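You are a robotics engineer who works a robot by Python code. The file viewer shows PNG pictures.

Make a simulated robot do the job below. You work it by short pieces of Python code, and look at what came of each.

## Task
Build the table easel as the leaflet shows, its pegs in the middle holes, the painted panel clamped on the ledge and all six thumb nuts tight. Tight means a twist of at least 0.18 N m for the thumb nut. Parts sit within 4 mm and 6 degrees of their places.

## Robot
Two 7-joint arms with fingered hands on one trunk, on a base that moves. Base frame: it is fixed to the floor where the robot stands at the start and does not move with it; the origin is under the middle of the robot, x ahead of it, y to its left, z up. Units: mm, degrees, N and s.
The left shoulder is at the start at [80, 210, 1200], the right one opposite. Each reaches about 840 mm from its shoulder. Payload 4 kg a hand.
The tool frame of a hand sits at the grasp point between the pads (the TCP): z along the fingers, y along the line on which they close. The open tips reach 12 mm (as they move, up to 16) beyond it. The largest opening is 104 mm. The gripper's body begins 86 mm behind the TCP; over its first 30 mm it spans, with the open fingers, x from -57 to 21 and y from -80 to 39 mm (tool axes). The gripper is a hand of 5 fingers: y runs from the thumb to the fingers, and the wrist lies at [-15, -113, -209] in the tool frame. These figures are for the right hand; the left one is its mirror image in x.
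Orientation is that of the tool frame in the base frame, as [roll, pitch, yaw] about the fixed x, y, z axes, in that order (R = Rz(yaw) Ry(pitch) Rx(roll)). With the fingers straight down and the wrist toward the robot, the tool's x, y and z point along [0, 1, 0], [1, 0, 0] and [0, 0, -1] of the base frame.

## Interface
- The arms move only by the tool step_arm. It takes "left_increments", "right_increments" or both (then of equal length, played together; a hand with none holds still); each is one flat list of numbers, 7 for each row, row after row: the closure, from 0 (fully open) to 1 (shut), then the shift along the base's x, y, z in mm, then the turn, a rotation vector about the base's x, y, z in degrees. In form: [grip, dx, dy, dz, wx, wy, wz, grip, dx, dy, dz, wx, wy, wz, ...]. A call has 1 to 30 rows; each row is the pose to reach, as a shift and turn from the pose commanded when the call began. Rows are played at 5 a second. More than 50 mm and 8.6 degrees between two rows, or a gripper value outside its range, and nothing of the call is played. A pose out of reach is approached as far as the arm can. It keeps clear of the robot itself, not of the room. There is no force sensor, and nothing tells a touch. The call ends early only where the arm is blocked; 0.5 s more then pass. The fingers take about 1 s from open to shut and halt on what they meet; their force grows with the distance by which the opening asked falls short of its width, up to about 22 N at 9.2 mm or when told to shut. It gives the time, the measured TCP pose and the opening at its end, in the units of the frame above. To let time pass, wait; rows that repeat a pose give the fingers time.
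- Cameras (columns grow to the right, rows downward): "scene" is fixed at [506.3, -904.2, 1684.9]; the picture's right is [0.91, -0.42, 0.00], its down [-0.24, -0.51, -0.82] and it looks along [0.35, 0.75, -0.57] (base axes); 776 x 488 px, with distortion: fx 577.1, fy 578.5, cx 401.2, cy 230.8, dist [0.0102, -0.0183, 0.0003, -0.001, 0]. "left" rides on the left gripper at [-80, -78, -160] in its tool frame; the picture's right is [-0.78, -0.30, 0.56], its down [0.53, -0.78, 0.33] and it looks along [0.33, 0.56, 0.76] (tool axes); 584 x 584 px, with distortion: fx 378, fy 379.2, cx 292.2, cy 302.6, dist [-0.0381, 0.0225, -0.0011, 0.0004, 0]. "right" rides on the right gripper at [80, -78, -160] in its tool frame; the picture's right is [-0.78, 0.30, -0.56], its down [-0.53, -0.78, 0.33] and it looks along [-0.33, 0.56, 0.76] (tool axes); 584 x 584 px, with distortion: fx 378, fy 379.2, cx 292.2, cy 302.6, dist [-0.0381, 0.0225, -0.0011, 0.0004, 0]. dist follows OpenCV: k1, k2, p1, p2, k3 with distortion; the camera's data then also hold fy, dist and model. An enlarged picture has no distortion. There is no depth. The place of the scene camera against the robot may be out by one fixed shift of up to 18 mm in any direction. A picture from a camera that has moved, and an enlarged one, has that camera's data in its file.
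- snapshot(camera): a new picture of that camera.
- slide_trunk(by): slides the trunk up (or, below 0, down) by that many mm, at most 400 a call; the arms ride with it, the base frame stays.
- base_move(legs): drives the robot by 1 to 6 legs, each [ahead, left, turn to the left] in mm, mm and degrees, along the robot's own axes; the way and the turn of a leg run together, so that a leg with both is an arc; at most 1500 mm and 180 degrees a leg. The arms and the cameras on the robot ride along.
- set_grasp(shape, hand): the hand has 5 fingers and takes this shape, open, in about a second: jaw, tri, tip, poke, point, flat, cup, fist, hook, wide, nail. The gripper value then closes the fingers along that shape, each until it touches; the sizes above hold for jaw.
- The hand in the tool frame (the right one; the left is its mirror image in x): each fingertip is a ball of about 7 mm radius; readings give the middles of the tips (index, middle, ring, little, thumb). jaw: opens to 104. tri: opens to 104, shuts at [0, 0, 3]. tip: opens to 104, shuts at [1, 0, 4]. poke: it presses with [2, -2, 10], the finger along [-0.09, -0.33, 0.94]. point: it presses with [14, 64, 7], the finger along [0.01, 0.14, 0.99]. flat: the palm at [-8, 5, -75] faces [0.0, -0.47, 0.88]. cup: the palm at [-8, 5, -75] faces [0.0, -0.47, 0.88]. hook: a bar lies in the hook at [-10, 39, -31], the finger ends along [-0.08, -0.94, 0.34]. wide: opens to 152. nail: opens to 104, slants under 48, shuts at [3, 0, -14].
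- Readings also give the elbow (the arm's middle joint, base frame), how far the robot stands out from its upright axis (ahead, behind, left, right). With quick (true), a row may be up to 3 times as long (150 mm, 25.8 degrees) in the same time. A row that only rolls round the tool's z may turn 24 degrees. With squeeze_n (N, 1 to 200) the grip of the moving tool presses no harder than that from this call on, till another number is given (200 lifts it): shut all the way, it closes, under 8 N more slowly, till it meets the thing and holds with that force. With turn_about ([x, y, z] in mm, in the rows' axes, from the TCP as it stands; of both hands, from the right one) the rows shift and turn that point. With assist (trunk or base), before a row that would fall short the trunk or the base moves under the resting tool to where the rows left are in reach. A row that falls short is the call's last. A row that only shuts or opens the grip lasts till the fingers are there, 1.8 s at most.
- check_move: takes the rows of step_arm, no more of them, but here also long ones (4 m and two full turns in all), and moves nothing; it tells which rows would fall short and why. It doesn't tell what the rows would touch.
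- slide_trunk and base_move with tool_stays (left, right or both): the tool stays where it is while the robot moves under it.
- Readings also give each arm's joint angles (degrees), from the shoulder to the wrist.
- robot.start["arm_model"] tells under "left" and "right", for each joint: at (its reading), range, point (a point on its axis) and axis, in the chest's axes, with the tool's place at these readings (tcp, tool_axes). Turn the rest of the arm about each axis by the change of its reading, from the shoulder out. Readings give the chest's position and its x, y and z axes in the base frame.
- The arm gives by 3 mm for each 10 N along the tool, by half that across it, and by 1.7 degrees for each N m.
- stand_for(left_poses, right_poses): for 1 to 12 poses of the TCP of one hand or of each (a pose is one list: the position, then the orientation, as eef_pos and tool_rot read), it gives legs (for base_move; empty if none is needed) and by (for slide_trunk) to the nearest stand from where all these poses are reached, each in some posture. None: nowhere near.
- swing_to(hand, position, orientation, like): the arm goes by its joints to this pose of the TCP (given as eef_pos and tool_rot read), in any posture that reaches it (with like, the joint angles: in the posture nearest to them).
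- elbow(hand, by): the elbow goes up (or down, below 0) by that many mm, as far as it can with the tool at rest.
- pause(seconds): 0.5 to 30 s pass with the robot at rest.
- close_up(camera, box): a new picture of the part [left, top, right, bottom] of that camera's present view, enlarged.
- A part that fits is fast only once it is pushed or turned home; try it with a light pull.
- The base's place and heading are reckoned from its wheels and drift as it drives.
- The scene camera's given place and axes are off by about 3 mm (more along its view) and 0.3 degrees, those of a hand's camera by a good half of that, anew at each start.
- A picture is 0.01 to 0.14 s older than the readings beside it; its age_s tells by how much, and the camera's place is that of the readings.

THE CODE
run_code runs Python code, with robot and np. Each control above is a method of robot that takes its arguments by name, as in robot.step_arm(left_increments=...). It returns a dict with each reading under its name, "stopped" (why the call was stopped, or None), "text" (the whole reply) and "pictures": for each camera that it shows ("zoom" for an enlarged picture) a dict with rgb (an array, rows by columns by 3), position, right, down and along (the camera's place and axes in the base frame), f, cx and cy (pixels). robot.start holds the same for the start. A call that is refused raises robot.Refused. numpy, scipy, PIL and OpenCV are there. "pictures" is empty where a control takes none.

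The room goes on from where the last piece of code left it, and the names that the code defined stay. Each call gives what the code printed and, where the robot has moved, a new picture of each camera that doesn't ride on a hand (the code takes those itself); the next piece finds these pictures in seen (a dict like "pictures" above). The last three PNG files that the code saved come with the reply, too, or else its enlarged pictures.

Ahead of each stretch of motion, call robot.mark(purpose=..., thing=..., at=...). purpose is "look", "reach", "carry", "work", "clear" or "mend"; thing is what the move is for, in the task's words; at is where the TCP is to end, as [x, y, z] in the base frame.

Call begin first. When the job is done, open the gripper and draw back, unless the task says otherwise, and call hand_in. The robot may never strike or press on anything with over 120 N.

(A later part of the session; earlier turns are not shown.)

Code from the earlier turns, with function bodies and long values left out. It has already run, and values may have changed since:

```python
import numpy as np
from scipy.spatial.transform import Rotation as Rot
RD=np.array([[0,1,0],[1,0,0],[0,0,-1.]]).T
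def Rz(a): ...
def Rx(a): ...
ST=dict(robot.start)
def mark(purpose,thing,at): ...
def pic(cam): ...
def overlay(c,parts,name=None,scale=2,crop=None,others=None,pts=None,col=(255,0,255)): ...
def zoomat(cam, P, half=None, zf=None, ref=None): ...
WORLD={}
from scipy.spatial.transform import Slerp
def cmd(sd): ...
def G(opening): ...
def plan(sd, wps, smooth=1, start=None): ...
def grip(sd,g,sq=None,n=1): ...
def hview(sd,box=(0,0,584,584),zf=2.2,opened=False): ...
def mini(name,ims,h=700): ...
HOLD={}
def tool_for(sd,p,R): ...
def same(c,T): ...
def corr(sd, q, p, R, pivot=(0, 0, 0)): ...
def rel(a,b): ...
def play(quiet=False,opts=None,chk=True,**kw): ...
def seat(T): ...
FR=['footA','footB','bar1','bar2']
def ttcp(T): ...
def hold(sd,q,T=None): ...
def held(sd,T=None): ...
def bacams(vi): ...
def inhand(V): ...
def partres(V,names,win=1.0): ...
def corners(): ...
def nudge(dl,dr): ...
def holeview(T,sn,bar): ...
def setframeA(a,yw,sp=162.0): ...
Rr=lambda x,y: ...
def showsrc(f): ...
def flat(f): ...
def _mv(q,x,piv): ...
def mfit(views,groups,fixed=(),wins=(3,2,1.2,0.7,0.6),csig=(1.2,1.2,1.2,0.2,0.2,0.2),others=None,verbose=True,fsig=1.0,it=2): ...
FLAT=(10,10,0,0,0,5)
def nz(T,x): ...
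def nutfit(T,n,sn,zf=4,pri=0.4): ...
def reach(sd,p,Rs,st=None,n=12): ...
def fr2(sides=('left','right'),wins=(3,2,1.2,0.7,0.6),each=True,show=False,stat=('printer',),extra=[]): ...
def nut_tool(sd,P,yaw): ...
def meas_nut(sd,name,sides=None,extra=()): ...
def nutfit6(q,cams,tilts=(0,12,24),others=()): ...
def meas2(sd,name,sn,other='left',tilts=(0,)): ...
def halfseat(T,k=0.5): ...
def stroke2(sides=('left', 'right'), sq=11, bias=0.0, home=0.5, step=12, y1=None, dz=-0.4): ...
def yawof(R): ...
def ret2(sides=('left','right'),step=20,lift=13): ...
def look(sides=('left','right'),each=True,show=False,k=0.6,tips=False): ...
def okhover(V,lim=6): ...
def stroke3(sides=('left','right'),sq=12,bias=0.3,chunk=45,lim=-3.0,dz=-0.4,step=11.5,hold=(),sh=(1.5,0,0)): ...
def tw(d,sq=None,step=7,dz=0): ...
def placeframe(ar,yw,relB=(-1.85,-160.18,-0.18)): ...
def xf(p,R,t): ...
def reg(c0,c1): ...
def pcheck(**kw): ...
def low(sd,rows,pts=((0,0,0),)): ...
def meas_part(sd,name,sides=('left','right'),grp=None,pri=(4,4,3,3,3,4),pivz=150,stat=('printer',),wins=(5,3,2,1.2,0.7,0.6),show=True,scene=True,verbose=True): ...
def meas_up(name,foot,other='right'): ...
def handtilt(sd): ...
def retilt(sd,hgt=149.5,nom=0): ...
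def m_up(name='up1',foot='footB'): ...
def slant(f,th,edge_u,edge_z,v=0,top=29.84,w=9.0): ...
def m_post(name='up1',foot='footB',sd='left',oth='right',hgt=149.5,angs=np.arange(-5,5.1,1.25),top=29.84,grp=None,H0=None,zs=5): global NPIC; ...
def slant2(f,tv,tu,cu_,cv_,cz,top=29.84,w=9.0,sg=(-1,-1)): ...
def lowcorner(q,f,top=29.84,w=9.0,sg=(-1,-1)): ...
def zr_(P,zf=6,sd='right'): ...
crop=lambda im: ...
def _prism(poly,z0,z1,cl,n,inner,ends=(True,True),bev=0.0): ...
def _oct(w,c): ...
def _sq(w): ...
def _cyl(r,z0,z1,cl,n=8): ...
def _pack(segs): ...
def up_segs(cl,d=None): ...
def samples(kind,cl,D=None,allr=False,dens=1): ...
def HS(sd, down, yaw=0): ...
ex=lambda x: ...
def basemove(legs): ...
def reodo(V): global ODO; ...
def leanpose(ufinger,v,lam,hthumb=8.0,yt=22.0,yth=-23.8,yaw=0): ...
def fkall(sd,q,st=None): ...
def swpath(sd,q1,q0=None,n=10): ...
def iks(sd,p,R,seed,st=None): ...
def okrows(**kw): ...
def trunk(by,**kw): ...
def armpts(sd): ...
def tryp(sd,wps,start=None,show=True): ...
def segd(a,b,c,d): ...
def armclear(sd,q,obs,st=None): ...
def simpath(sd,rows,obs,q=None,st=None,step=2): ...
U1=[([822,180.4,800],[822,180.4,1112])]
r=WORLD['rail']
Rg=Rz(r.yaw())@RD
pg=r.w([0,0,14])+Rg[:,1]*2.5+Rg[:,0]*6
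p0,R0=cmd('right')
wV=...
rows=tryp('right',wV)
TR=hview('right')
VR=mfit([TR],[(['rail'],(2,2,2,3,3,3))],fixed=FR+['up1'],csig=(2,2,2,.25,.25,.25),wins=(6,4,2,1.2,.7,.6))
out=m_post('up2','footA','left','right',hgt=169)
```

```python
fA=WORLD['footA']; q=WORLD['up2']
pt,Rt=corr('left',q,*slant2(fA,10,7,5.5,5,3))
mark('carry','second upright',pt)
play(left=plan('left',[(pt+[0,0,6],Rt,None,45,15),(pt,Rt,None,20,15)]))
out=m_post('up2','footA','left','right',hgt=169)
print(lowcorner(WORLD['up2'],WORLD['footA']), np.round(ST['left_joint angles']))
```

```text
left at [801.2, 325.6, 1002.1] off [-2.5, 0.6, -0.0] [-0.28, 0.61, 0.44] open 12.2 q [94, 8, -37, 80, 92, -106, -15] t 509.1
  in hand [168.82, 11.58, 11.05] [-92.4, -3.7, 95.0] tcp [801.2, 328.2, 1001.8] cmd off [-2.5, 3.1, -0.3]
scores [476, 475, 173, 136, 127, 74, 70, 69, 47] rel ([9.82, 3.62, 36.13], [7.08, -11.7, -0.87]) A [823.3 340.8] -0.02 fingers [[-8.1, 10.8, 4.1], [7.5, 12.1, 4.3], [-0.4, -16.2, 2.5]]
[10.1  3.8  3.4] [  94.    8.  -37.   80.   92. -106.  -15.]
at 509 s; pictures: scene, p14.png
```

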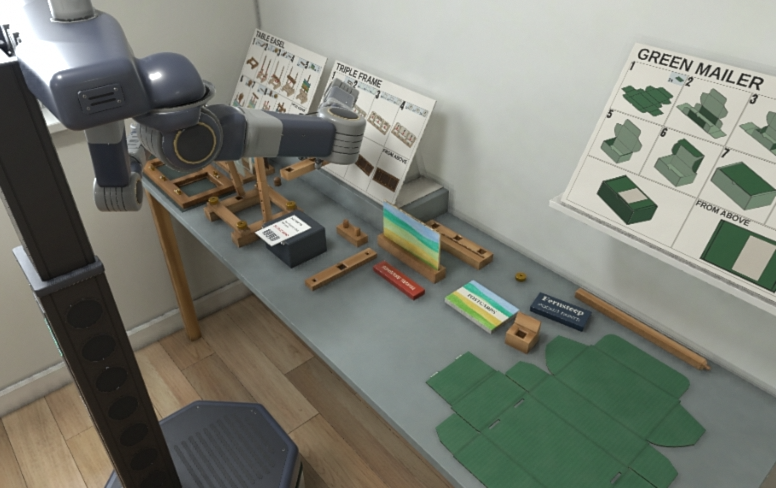

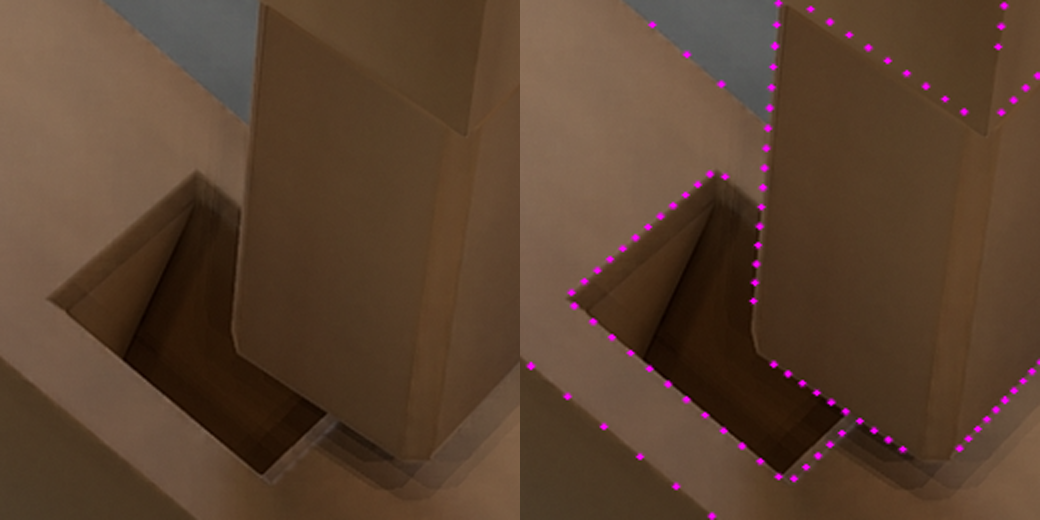

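```python
Vv=out[0]; print([v[0]['cam'] for v in Vv])
TLf=[v for v in Vv if v[0]['cam']=='left'][0]
seat(TLf)
HOLD['left']=('up2','up',np.array([168.85,9.4,10.95]),Rot.from_euler('xyz',[-92.3,-3.3,94.2],degrees=True).as_matrix())
fA=WORLD['footA']
seq=[(10,7,5.5,5,2.2),(10,7,5,4.5,1.0),(10,7,4.5,3.5,-1.2),(10,7,2,1.5,-1.9),(9.5,6.5,-.5,-.5,-2.3),(9,6,-2,-1.5,-2.5)]
rows=[(*tool_for('left',*slant2(fA,*s)),1.0) for s in seq]
print([np.round(r_[0]-cmd('left')[0],1).tolist() for r_ in rows])
mark('carry','second upright',rows[-1][0])
play(False,dict(squeeze_n=10),left=[rows[0]]+rows)
out=m_post('up2','footA','left','right',hgt=169)
print(lowcorner(WORLD['up2'],WORLD['footA']))
```

```text
['left', 'right', 'scene']
seat left [-2.5   3.12 -0.28] [-0.33  0.51  0.45]
[[0.4, 1.1, -0.7], [-0.1, 0.6, -1.9], [-0.6, -0.4, -4.1], [-3.1, -2.4, -4.8], [-4.2, -2.9, -5.0], [-4.2, -2.4, -5.0]]
left at [798.6, 322.9, 996.5] off [1.7, -3.0, -0.3] [0.28, -0.05, -0.07] open 10.2 q [95, 7, -36, 81, 90, -107, -14] t 510.9
  in hand [169.0, 10.8, 9.43] [-91.7, -4.0, 94.6] tcp [797.4, 325.1, 997.1] cmd off [0.4, -0.8, 0.2]
scores [491, 459, 178, 174, 112, 94, 92, 74, 56] rel ([-0.19, 0.01, 30.21], [7.03, -9.42, -0.82]) A [823.3 340.7] -0.0 fingers [[-8.3, 11.3, 4.6], [8.0, 12.8, 4.3], [-0.4, -16.2, 2.5]]
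[-0.   0.2 -2.2]
at 511 s; pictures: scene, p15.png
```

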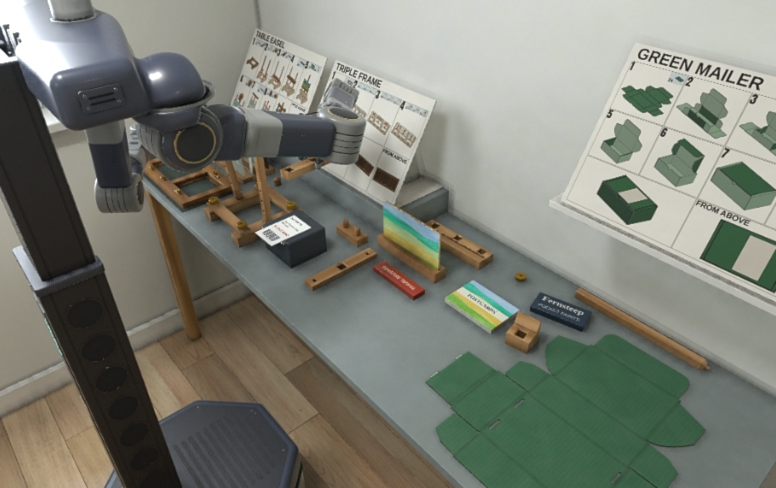

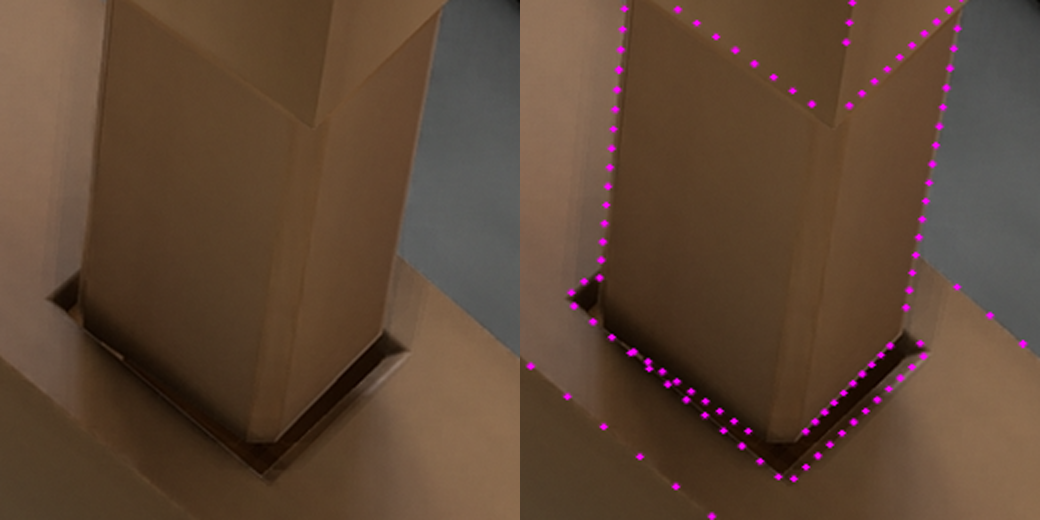

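```python
fA=WORLD['footA']; q=WORLD['up2']
seq=[(8,6,-.2,-.1,-2.6),(6.3,4.7,-.3,-.2,-3.0),(4.5,3.3,-.3,-.2,-3.4),(2.8,2.0,-.2,-.1,-4.0),(1.3,0.9,0,0,-4.8),(0.3,0.2,0,0,-5.8),(0,0,0,0,-7.5),(0,0,0,0,-9)]
rows=[(*corr('left',q,*slant2(fA,*s)),1.0) for s in seq]
mark('carry','second upright',rows[-1][0])
play(left=rows)
out=m_post('up2','footA','left','right',hgt=169)
print(lowcorner(WORLD['up2'],WORLD['footA']))
```

```text
left at [827.3, 343.5, 990.4] off [2.3, -2.7, 0.3] [-0.05, 0.27, -0.24] open 10.3 q [89, 14, -38, 72, 93, -102, -4] t 512.7
  in hand [168.92, 11.53, 8.26] [-91.3, -3.9, 94.9] tcp [825.5, 345.4, 990.2] cmd off [0.5, -0.8, 0.2]
scores [446, 446, 312, 145, 120, 91, 86, 70, 58] rel ([-0.13, 0.14, 20.85], [0.06, 0.03, -0.12]) A [823.3 340.8] -0.01 fingers [[-8.3, 11.3, 4.6], [8.0, 12.8, 4.3], [-0.4, -16.2, 2.5]]
[-0.2  0.2 -9. ]
at 513 s; pictures: scene, p16.png
```

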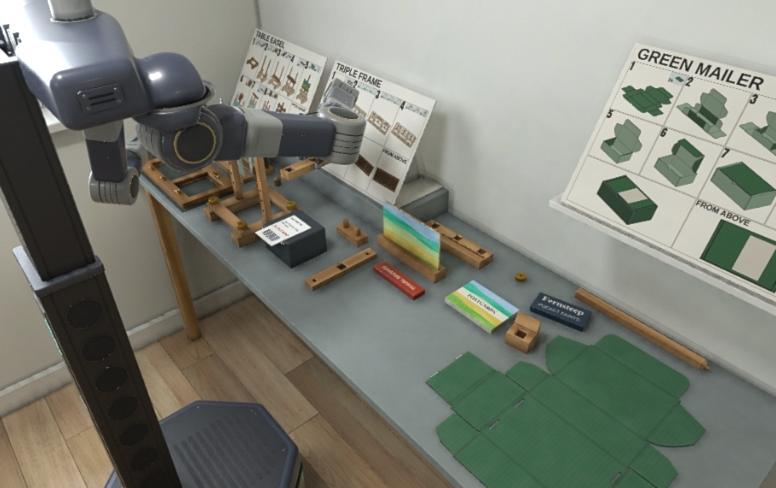

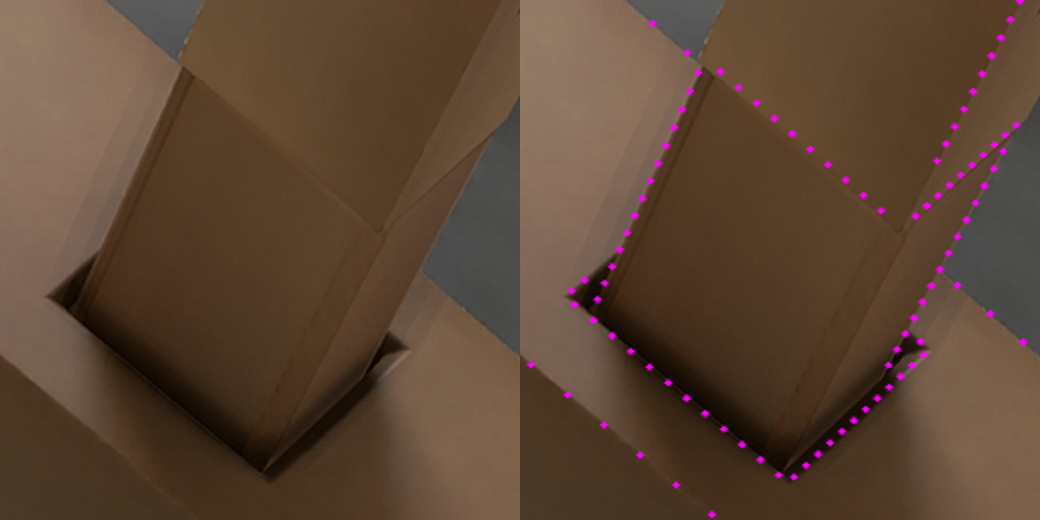

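```python
p0,R0=cmd('left')
mark('work','second upright',p0+[0,0,-19.5])
play(left=plan('left',[(p0+[0,0,-19.5],R0,None,22)]))
out=m_post('up2','footA','left','right',hgt=169)
print(lowcorner(WORLD['up2'],WORLD['footA']))
```

```text
left at [825.7, 342.9, 971.4] off [0.7, -3.3, 0.8] [-0.16, -0.11, -0.24] open 10.2 q [88, 15, -37, 68, 93, -101, -8] t 514.2
  in hand [167.59, 10.94, 8.04] [-91.2, -3.8, 94.7] tcp [825.3, 345.4, 972.6] cmd off [0.3, -0.7, 2.1]
scores [449, 448, 447, 179, 127, 96, 92, 66, 65] rel ([-0.1, 0.06, 4.61], [0.02, -0.02, -0.02]) A [823.2 340.8] 0.01 fingers [[-9.1, 11.3, 4.1], [8.0, 12.8, 4.3], [-2.1, -16.0, 3.1]]
[ -0.1   0.1 -25.2]
at 514 s; pictures: scene, p17.png
```

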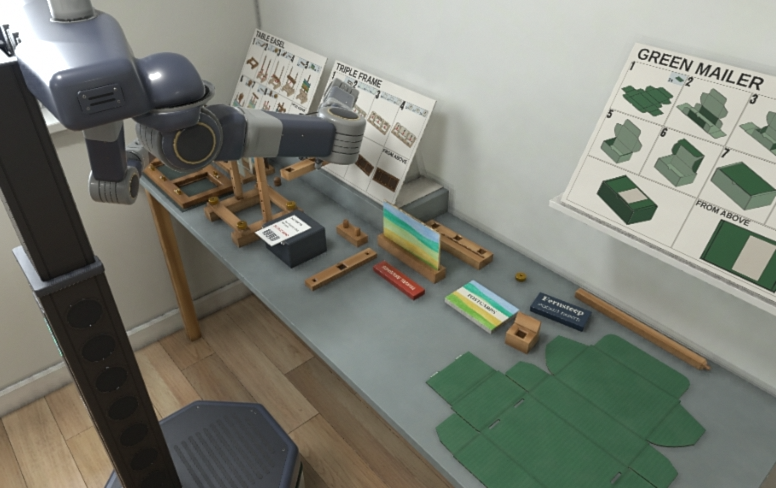

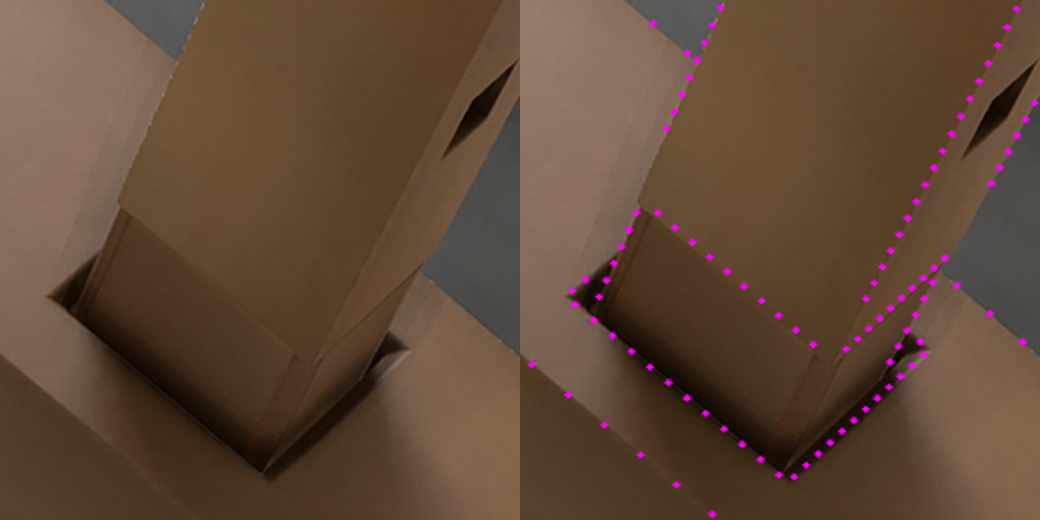

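```python
def both_up():
    TL=hview('left'); TR=hview('right')
    ex_=[]
    V=mfit([TL,TR],[(['up1'],(1,1,2,.6,.6,1)),(['up2'],(1,1,2,.6,.6,1))],fixed=FR,csig=(2,2,2,.25,.25,.25),wins=(3,2,1.2,.7,.6),verbose=False)
    print('up1',rel(WORLD['footB'],WORLD['up1']),'up2',rel(WORLD['footA'],WORLD['up2']),'tcp',ttcp(V[0])[0].round(1),'cmd',cmd('left')[0].round(1))
    return V
V=both_up()
p0,R0=cmd('left')
mark('work','second upright',p0+[0,0,-4])
play(False,dict(squeeze_n=22),left=[(p0,R0,1.0),(p0+[0,0,-1.5],R0,1.0),(p0+[0,0,-3],R0,1.0),(p0+[0,0,-4.5],R0,1.0)])
print(ST['left_fingertips'])
V=both_up()
```

```text
up1 ([-0.02, 0.06, 3.97], [-0.02, 0.03, 0.32]) up2 ([-0.21, -0.08, 4.24], [0.15, 0.12, 0.05]) tcp [825.5 345.3 972.2] cmd [825.  346.2 970.6]
left at [826.1, 342.6, 970.6] off [1.1, -3.6, 4.5] [-0.15, -0.32, -0.14] open 8.8 q [88, 15, -37, 68, 93, -101, -9] t 515.2
[[-7.0, 11.6, 3.9], [7.5, 12.7, 4.3], [24.9, -3.6, -66.2], [37.3, -6.1, -70.8], [-2.5, -14.4, 3.3]]
up1 ([-0.06, 0.18, 3.95], [0.04, 0.04, 0.33]) up2 ([-0.16, -0.17, 4.44], [0.18, 0.24, 0.09]) tcp [825.4 345.  970.4] cmd [825.  346.2 966.1]
at 515 s; pictures: scene, 4375_zoom.png, 4376_zoom.png, 4377_zoom.png
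```

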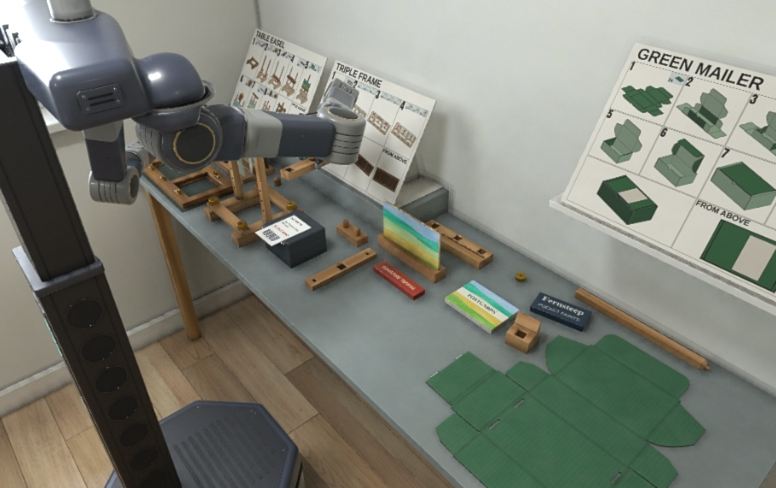

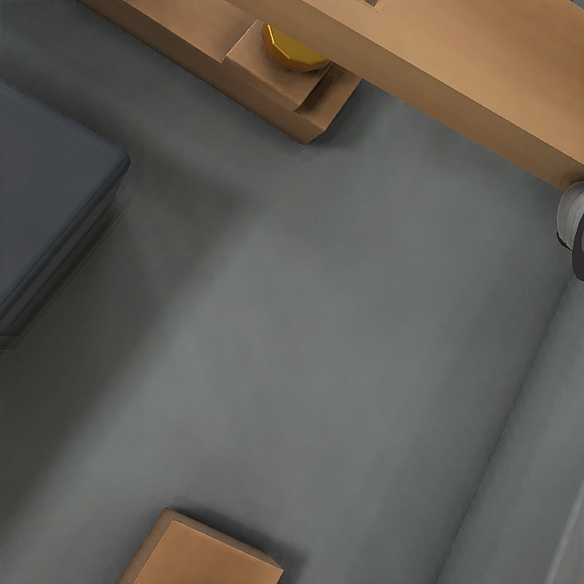

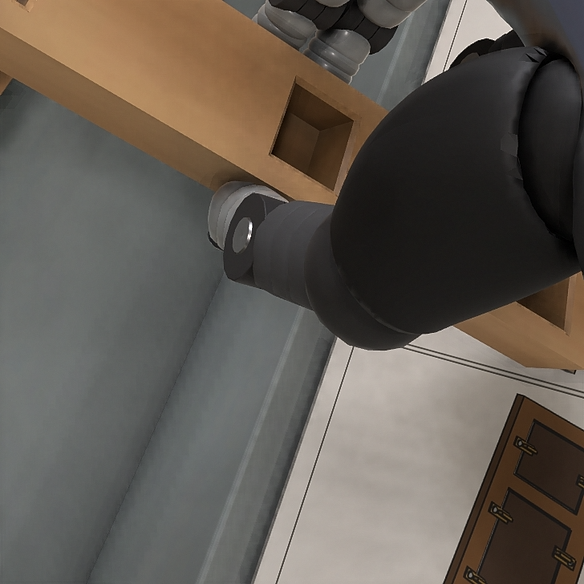

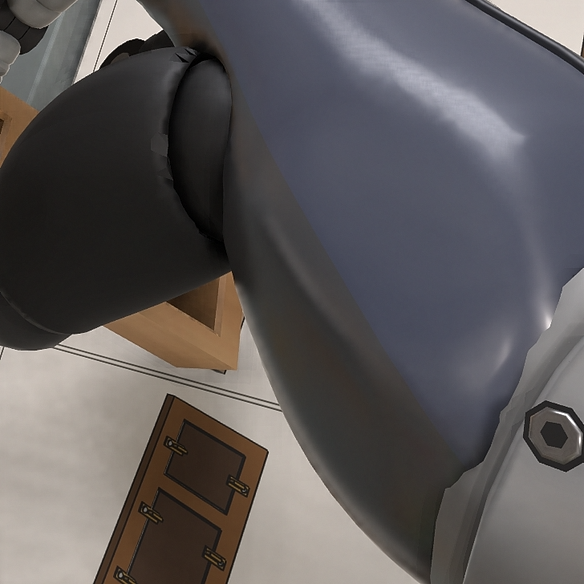

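```python
p0,R0=cmd('left'); HOLD.pop('left',None)
mark('clear','second upright',[815,460,1075])
RL=Rx(-90)@RD
wL=[(p0+[0,0,5],R0,1.0,30),(p0+[0,0,5],R0,G(46),100),(p0+[0,45,15],R0,G(50),100),([815,462,1075],RL,None,160,30)]
rowsL=tryp('left',wL)
mid=(WORLD['up1'].w([0,0,280])+WORLD['up2'].w([0,0,280]))/2; dd=WORLD['up2'].w([0,0,280])-WORLD['up1'].w([0,0,280]); ywf=-np.degrees(np.arctan2(dd[0],dd[1])); print(mid,np.linalg.norm(dd[:2]),ywf)
pt,Rt=tool_for('right',[mid[0],mid[1],1132],Rz(ywf)); print(pt,Rot.from_matrix(Rt@RD.T).as_euler('xyz',degrees=True))
wR=[(None,None,None,100,40,0.7),([958,180,1050],Rz(88)@RD,None,170,40),([930,215,1152],Rz(58)@RD,None,170,40),([862,255,1160],Rz(16)@RD,None,170,40),(pt,Rt,None,80,30)]
rowsR=tryp('right',wR)
UU=U1+[([823,341,800],[823,341,1112])]
simpath('right',rowsR,UU,step=4); print(low('right',rowsR[::2],pts=((0,-98,0),(0,98,0))))
```

```text
11 every row is in reach
[ 823.05  260.19 1084.14] 159.11053113225498 -0.8430642117438245
[ 823.45  266.05 1145.57] [-0.66 -0.83 -0.08]
19 every row is in reach
0 [962.0, 165.0, 965.0] q [-2, 73, -86, 47, 106, -58, -57] e 0.0 elb [808.0, -186.0, 1213.0] clear 141
4 [961.0, 170.0, 996.0] q [-1, 77, -86, 51, 105, -58, -49] e 0.0 elb [813.0, -191.0, 1230.0] clear 139
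8 [941.0, 202.0, 1113.0] q [0, 94, -91, 68, 95, -54, -2] e 0.0 elb [820.0, -195.0, 1321.0] clear 135
12 [897.0, 234.0, 1156.0] q [-10, 108, -100, 77, 81, -61, 55] e 0.0 elb [803.0, -146.0, 1399.0] clear 139
16 [845.0, 260.0, 1153.0] q [-28, 111, -107, 73, 78, -81, 92] e 0.0 elb [776.0, -64.0, 1415.0] clear 131
18 [823.0, 266.0, 1146.0] q [-34, 110, -109, 70, 78, -88, 101] e 0.0 elb [764.0, -36.0, 1410.0] clear 119
[[[1065, 172, 950], [1065, 172, 950], [1064, 173, 981], [1058, 173, 1045], [1037, 163, 1099], [1005, 156, 1138], [959, 151, 1141], [909, 152, 1144], [859, 157, 1139], [822, 162, 1132]], [[870, 158, 952], [870, 158, 952], [868, 167, 984], [863, 192, 1047], [854, 235, 1101], [849, 275, 1140], [841, 308, 1143], [838, 335, 1146], [831, 351, 1140], [824, 358, 1132]]]
at 515 s; pictures: scene
```

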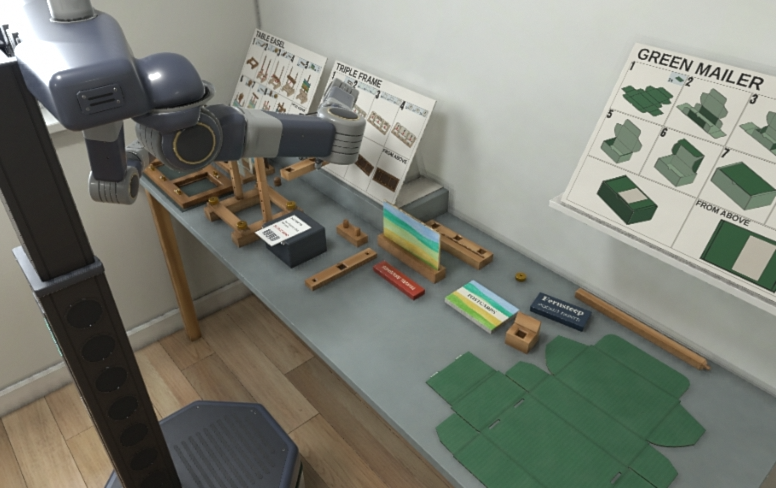

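```python
mark('carry','lower rail',pt)
play(left=rowsL,right=rowsR)
print(armpts('left'),armpts('right'))
def m_over(name,sd,pri=(2,2,2,3,3,3),stat=FR,show=True,posts=('up1','up2'),opened=(True,False),extra=()):
    TL=hview('left',opened=(sd!='left')); TR=hview('right',opened=(sd!='right'))
    Tm=TR if sd=='right' else TL
    q=held(sd,Tm)
    grp=[([name],pri)]+[([u],(.2,.2,.2,.6,.6,.6),WORLD[u].w([0,0,13])) for u in posts]
    V=mfit([TL,TR],grp,fixed=list(stat)+list(extra),csig=(2,2,2,.25,.25,.25),wins=(5,3,2,1.2,.7,.6))
    hold(sd,WORLD[name],V[1] if sd=='right' else V[0])
    q=WORLD[name]
    for u,s in zip(posts,(-1,1)):
        U=WORLD[u]; h=q.w([0,s*80.22,0]); l=(h-U.p)@U.R
        print('  hole vs',u,l.round(2).tolist(),Rot.from_matrix(U.R.T@q.R).as_euler('xyz',degrees=True).round(2).tolist())
    if show:
        ps=[WORLD[n] for n in [name]+list(posts)+list(stat)]
        mini('a.png',[overlay(same(pic('left'),V[0]),ps,scale=1.6),overlay(same(pic('right'),V[1]),ps,scale=1.6)],h=930)
    return V
V=m_over('rail','right')
```

```text
left at [816.4, 458.4, 1073.7] off [1.4, -3.6, -1.3] [0.33, 0.23, -0.17] open 48.5 q [82, 37, -30, 55, 107, -111, -2] t 520.0
right at [826.6, 265.7, 1144.1] off [3.1, -0.3, -1.5] [0.06, 0.03, 0.42] open 27.3 q [-31, 106, -102, 72, 72, -92, 101] t 520.0
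(array([ 537.87,  411.51, 1052.1 ]), array([ 703.91,  667.79, 1060.35])) (array([ 777.38,  -40.56, 1389.6 ]), array([ 710.76,  252.21, 1351.65]))
  left [-1.41, -1.77, -2.66, -0.05, 0.04, -0.05] {'up1': (170, 0.08), 'up2': (265, 0.09), 'rail': (277, 0.27), 'footA': (90, 0.11), 'footB': (58, 0.1), 'bar2': (71, 0.07)}
  right [2.26, -1.45, -0.48, -0.08, 0.07, 0.01] {'rail': (384, 0.04), 'up2': (257, 0.06), 'footA': (96, 0.11), 'footB': (185, 0.11), 'bar1': (215, 0.3), 'up1': (225, 0.09), 'bar2': (62, 0.08)}
   rail [823.07, 261.49, 1132.09] [0.18, -0.19, 0.25] d [-1.52, 2.35, 0.43, 0.2, -0.24, 0.56] sd [0.42, 0.42, 0.15, 0.06, 0.16, 0.05]
   up1 [821.69, 180.81, 803.97] [0.07, 0.01, -0.04] d [-0.0, -0.04, 0.06, 0.03, -0.03, -0.09] sd [0.1, 0.18, 0.15, 0.13, 0.09, 0.27]
   up2 [823.22, 340.68, 804.15] [0.11, -0.0, -0.14] d [0.12, 0.09, -0.23, -0.07, -0.24, -0.24] sd [0.08, 0.08, 0.15, 0.08, 0.08, 0.19]
  in hand [-5.82, -0.88, 13.62] [-179.2, -0.7, 90.2] tcp [823.7, 267.5, 1145.7] cmd off [0.2, 1.4, 0.1]
  hole vs up1 [1.66, 0.87, 327.87] [0.11, -0.2, 0.29]
  hole vs up2 [-0.5, 1.65, 328.19] [0.07, -0.18, 0.39]
at 520 s; pictures: scene, a.png
```

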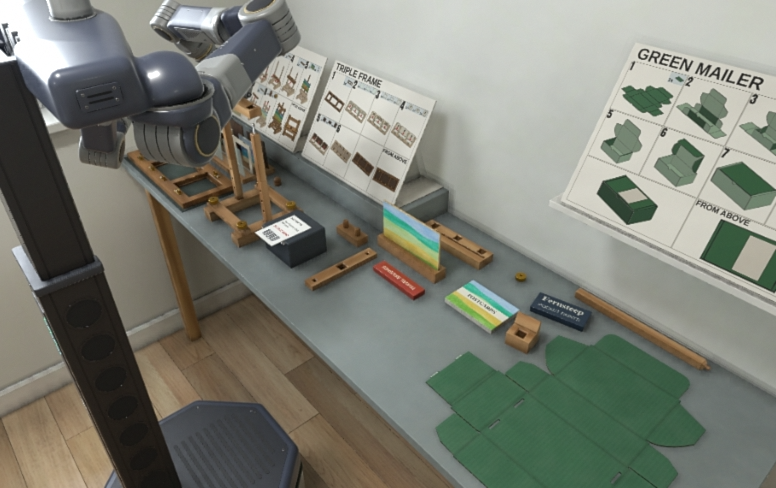

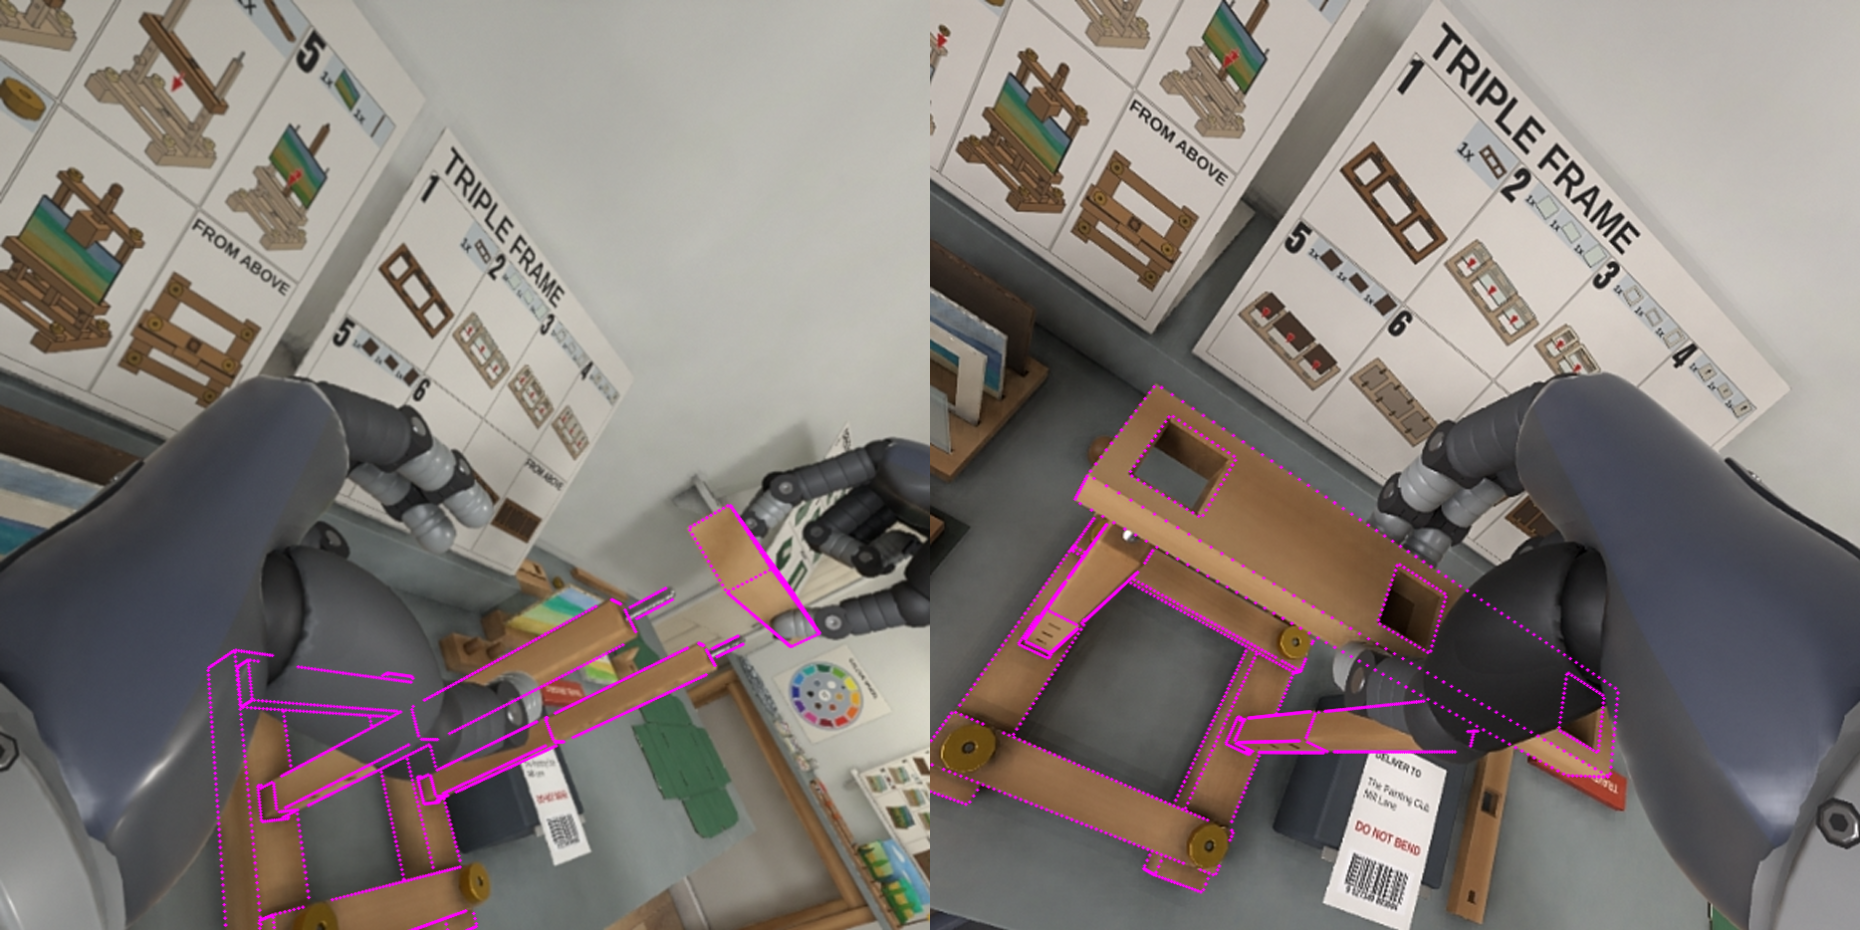

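```python
def onposts(z):
    P=[]
    for u in('up1','up2'):
        U=WORLD[u]; P.append(U.w([0,0,z-U.p[2]]))
    d=P[1]-P[0]; return (P[0]+P[1])/2,Rz(-np.degrees(np.arctan2(d[0],d[1])))
pt,Rt=corr('right',WORLD['rail'],*onposts(1087.5))
mark('carry','lower rail',pt)
p0,R0=cmd('right')
play(right=plan('right',[(np.r_[pt[:2],p0[2]-12],Rt,None,50),(pt,Rt,None,50)]))
V=m_over('rail','right',show=False)
def ends(V,name,z=None,zf=4):
    q=WORLD[name]; ims=[]
    for T in V:
        cam=T[0]['cam']; ref=same(pic(cam),T)
        for s in (1,-1):
            if cam=='right' and s==-1: continue
            c=same(zoomat(cam,np.array([q.w([0,s*80,5])]),zf=zf,ref=ref),T)
            ims.append(overlay(c,[q,WORLD['up1'],WORLD['up2']],scale=1))
    mini('a.png',ims,h=600)
ends(V,'rail')
```

```text
right at [825.8, 264.5, 1100.1] off [2.8, -0.4, -0.9] [0.04, -0.15, 0.2] open 27.3 q [-32, 101, -104, 72, 68, -90, 104] t 521.7
  left [-1.16, -1.57, -2.22, -0.04, 0.04, -0.01] {'rail': (424, 0.06), 'up1': (143, 0.07), 'up2': (231, 0.1), 'footA': (90, 0.07), 'footB': (60, 0.08), 'bar2': (71, 0.06)}
  right [3.16, -0.57, -0.79, -0.11, -0.21, -0.04] {'rail': (372, 0.04), 'up2': (264, 0.05), 'footA': (97, 0.1), 'footB': (197, 0.1), 'bar1': (193, 0.17), 'up1': (191, 0.1), 'bar2': (67, 0.08)}
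   rail [823.64, 260.93, 1087.44] [-0.16, -0.38, -0.79] d [-0.12, 2.6, 1.19, -0.21, -0.26, 0.05] sd [0.35, 0.32, 0.18, 0.06, 0.15, 0.05]
   up1 [821.77, 180.8, 803.92] [-0.0, -0.08, 0.04] d [0.06, 0.0, -0.05, -0.08, -0.09, 0.09] sd [0.1, 0.18, 0.18, 0.14, 0.09, 0.28]
   up2 [823.26, 340.64, 804.07] [-0.02, -0.09, -0.37] d [0.02, -0.01, -0.09, -0.13, -0.09, -0.23] sd [0.08, 0.08, 0.17, 0.07, 0.08, 0.19]
  in hand [-5.82, -0.81, 13.65] [-179.2, -0.5, 90.2] tcp [824.3, 267.0, 1101.0] cmd off [1.3, 2.1, 0.1]
  hole vs up1 [1.14, -0.1, 283.75] [-0.16, -0.3, -0.84]
  hole vs up2 [1.94, 0.4, 283.15] [-0.14, -0.28, -0.42]
at 522 s; pictures: scene, a.png
```

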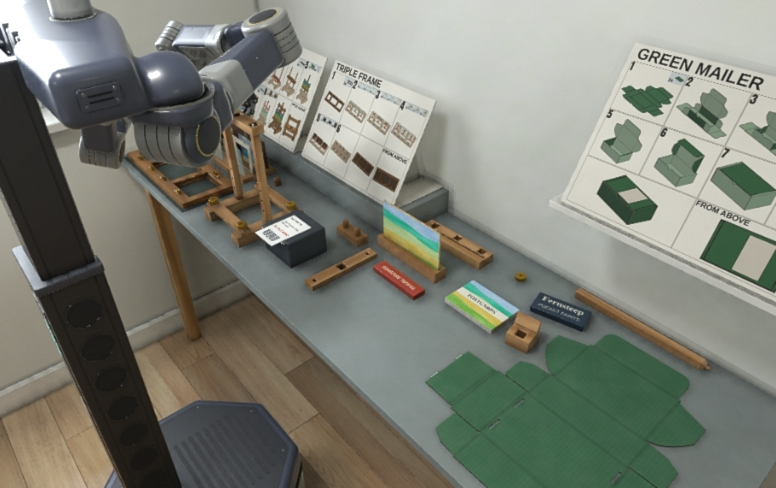

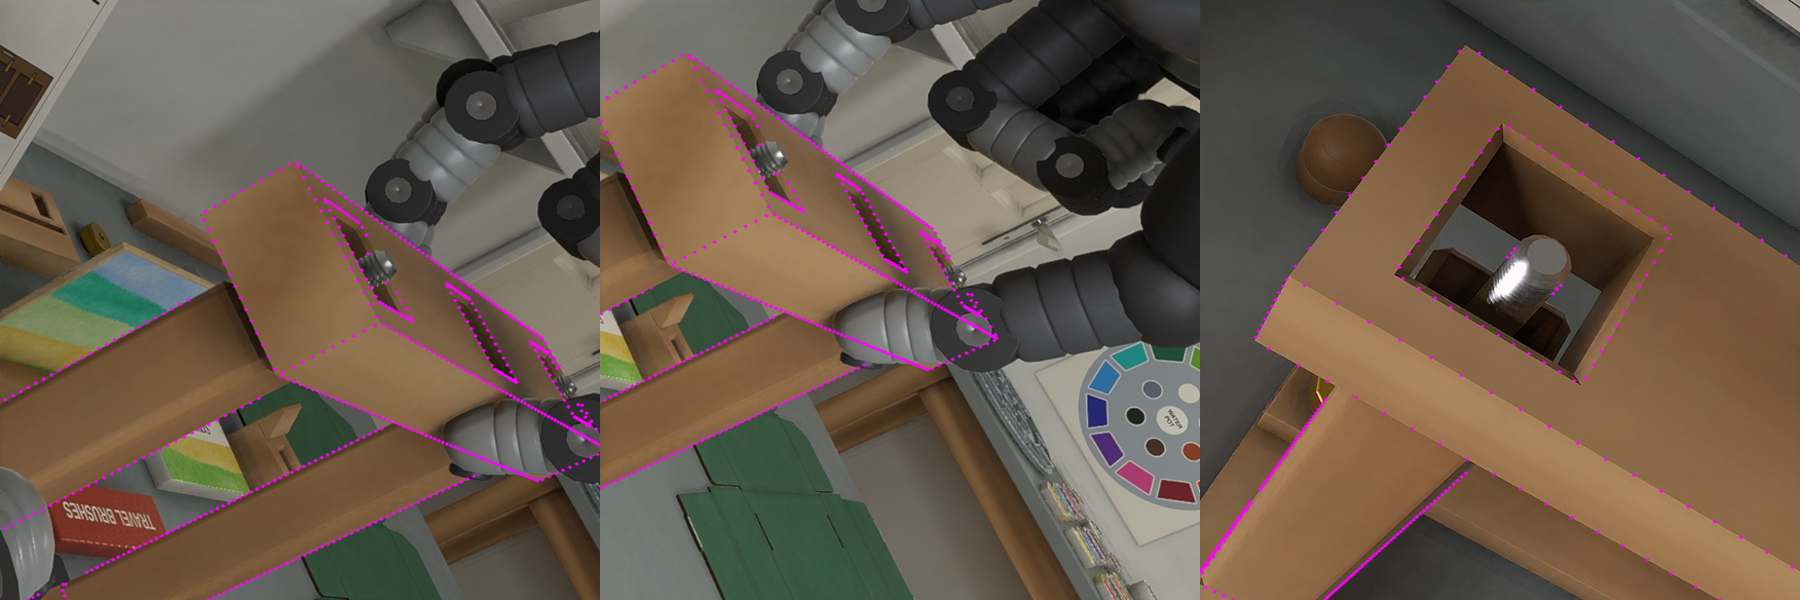

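```python
pt,Rt=corr('right',WORLD['rail'],*onposts(1085.5))
mark('carry','lower rail',pt+[0,0,-16])
rows=[(pt,Rt,1.0)]+[(pt+[0.5*np.cos(k*2.1),0.5*np.sin(k*2.1),-dz],Rt,1.0) for k,dz in enumerate((1.5,3,4.5,6.5))]+[(pt+[0,0,-dz],Rt,1.0) for dz in (9,12,16)]
play(right=rows); print(ST['right_fingertips'])
V=m_over('rail','right',show=False); ends(V,'rail')
```

```text
right at [824.6, 263.5, 1081.6] off [3.1, -1.2, -1.4] [0.18, -0.23, 0.51] open 26.4 q [-32, 99, -105, 72, 67, -88, 106] t 523.5
[[7.9, 19.9, 3.4], [-8.2, 19.0, 2.5], [-25.1, -4.0, -65.5], [-36.7, -5.7, -70.8], [0.9, -21.6, 3.5]]
  left [-1.19, -1.54, -2.2, -0.04, 0.03, -0.02] {'rail': (465, 0.06), 'up2': (234, 0.1), 'up1': (108, 0.09), 'footA': (88, 0.06), 'footB': (60, 0.09), 'bar2': (71, 0.07)}
  right [2.95, -1.35, 0.32, -0.08, -0.12, 0.04] {'rail': (357, 0.03), 'up2': (247, 0.02), 'footA': (101, 0.08), 'footB': (200, 0.08), 'bar1': (177, 0.25), 'up1': (161, 0.09), 'bar2': (71, 0.07)}
   rail [821.56, 260.69, 1069.88] [-0.7, 0.21, -1.94] d [-1.05, 2.98, -0.29, -0.91, 0.03, -1.73] sd [0.32, 0.29, 0.17, 0.07, 0.15, 0.05]
   up1 [821.85, 180.78, 803.91] [0.08, -0.59, -0.14] d [-0.03, -0.04, -0.01, 0.08, -0.51, -0.19] sd [0.1, 0.18, 0.18, 0.15, 0.09, 0.31]
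   up2 [823.23, 340.76, 804.01] [-0.03, 0.2, -0.7] d [0.03, 0.12, -0.06, -0.01, 0.3, -0.33] sd [0.08, 0.08, 0.17, 0.07, 0.08, 0.28]
  in hand [-5.38, -0.7, 13.87] [180.0, -0.6, 91.9] tcp [822.2, 266.2, 1083.7] cmd off [0.7, 1.5, 0.7]
  hole vs up1 [-0.25, 0.11, 266.97] [-0.8, 0.8, -1.8]
  hole vs up2 [0.1, -0.04, 264.89] [-0.66, 0.0, -1.24]
at 524 s; pictures: scene, a.png
```

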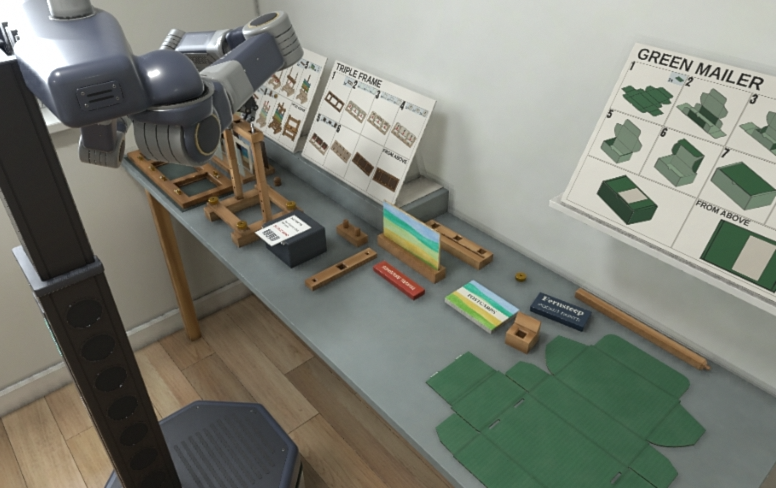

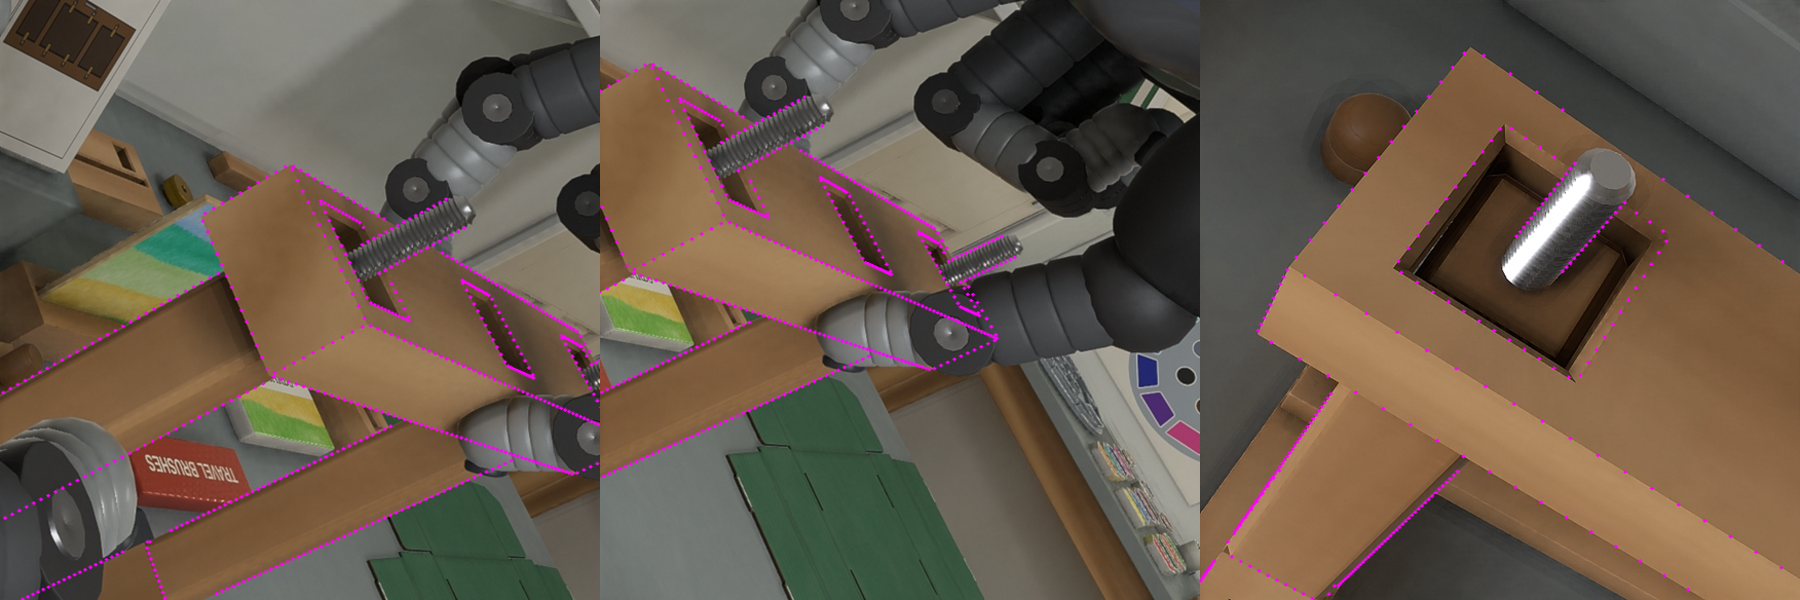

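```python
def onaxis(z):
    a,b=WORLD['footB'].w([0,0,0]),WORLD['footA'].w([0,0,0]); d=b-a; m=(a+b)/2
    return np.array([m[0],m[1],z]),Rz(-np.degrees(np.arctan2(d[0],d[1])))
pt,Rt=corr('right',WORLD['rail'],*onaxis(1050))
p0,R0=cmd('right'); Rt=Slerp([0,1],Rot.from_matrix([R0,Rt]))(0.7).as_matrix()
mark('carry','lower rail',np.r_[pt[:2],pt[2]-85])
play(right=plan('right',[(pt,Rt,None,50),(pt+[0,0,-85],Rt,None,70)])); print(ST['right_fingertips'],armpts('right'))
V=m_over('rail','right')
```

```text
right at [826.6, 263.5, 978.7] off [4.4, -1.1, 0.5] [-0.1, -0.07, 0.32] open 27.1 q [-34, 89, -113, 70, 60, -80, 112] t 525.9
[[8.7, 19.2, 3.8], [-8.9, 19.0, 3.9], [-25.1, -4.0, -65.5], [-36.7, -5.7, -70.8], [1.0, -21.9, 2.7]] (array([ 784.38,  -21.36, 1300.9 ]), array([ 712.01,  248.12, 1186.78]))
  left [-0.84, -0.46, -2.64, 0.05, -0.01, -0.08] {'up2': (264, 0.06), 'footA': (92, 0.08), 'footB': (61, 0.09), 'bar2': (71, 0.09), 'rail': (85, 0.22), 'up1': (8, 0.13)}
  right [2.31, -0.33, 0.31, -0.02, -0.18, 0.03] {'rail': (277, 0.03), 'up2': (341, 0.02), 'footA': (91, 0.03), 'footB': (128, 0.06), 'bar2': (78, 0.06), 'up1': (26, 0.1)}
   rail [822.82, 258.96, 965.78] [0.26, 0.36, 0.88] d [-0.4, 1.49, 0.08, 0.51, 0.32, 2.02] sd [0.21, 0.21, 0.17, 0.15, 0.22, 0.07]
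   up1 [821.82, 180.75, 803.9] [-0.3, 0.09, -0.11] d [0.13, 0.06, -0.0, -0.37, 0.68, 0.03] sd [0.14, 0.18, 0.2, 0.43, 0.17, 0.53]
   up2 [823.42, 340.79, 804.07] [0.51, -0.48, -0.5] d [0.03, -0.09, 0.06, 0.54, -0.69, 0.2] sd [0.08, 0.08, 0.15, 0.07, 0.09, 0.27]
  in hand [-5.63, -0.79, 13.78] [-179.3, -1.0, 89.8] tcp [823.4, 264.7, 979.5] cmd off [1.1, 0.1, 1.3]
  hole vs up1 [1.96, -2.83, 161.5] [0.55, 0.26, 0.99]
  hole vs up2 [-0.47, -0.19, 162.09] [-0.24, 0.84, 1.37]
at 526 s; pictures: scene, a.png
```

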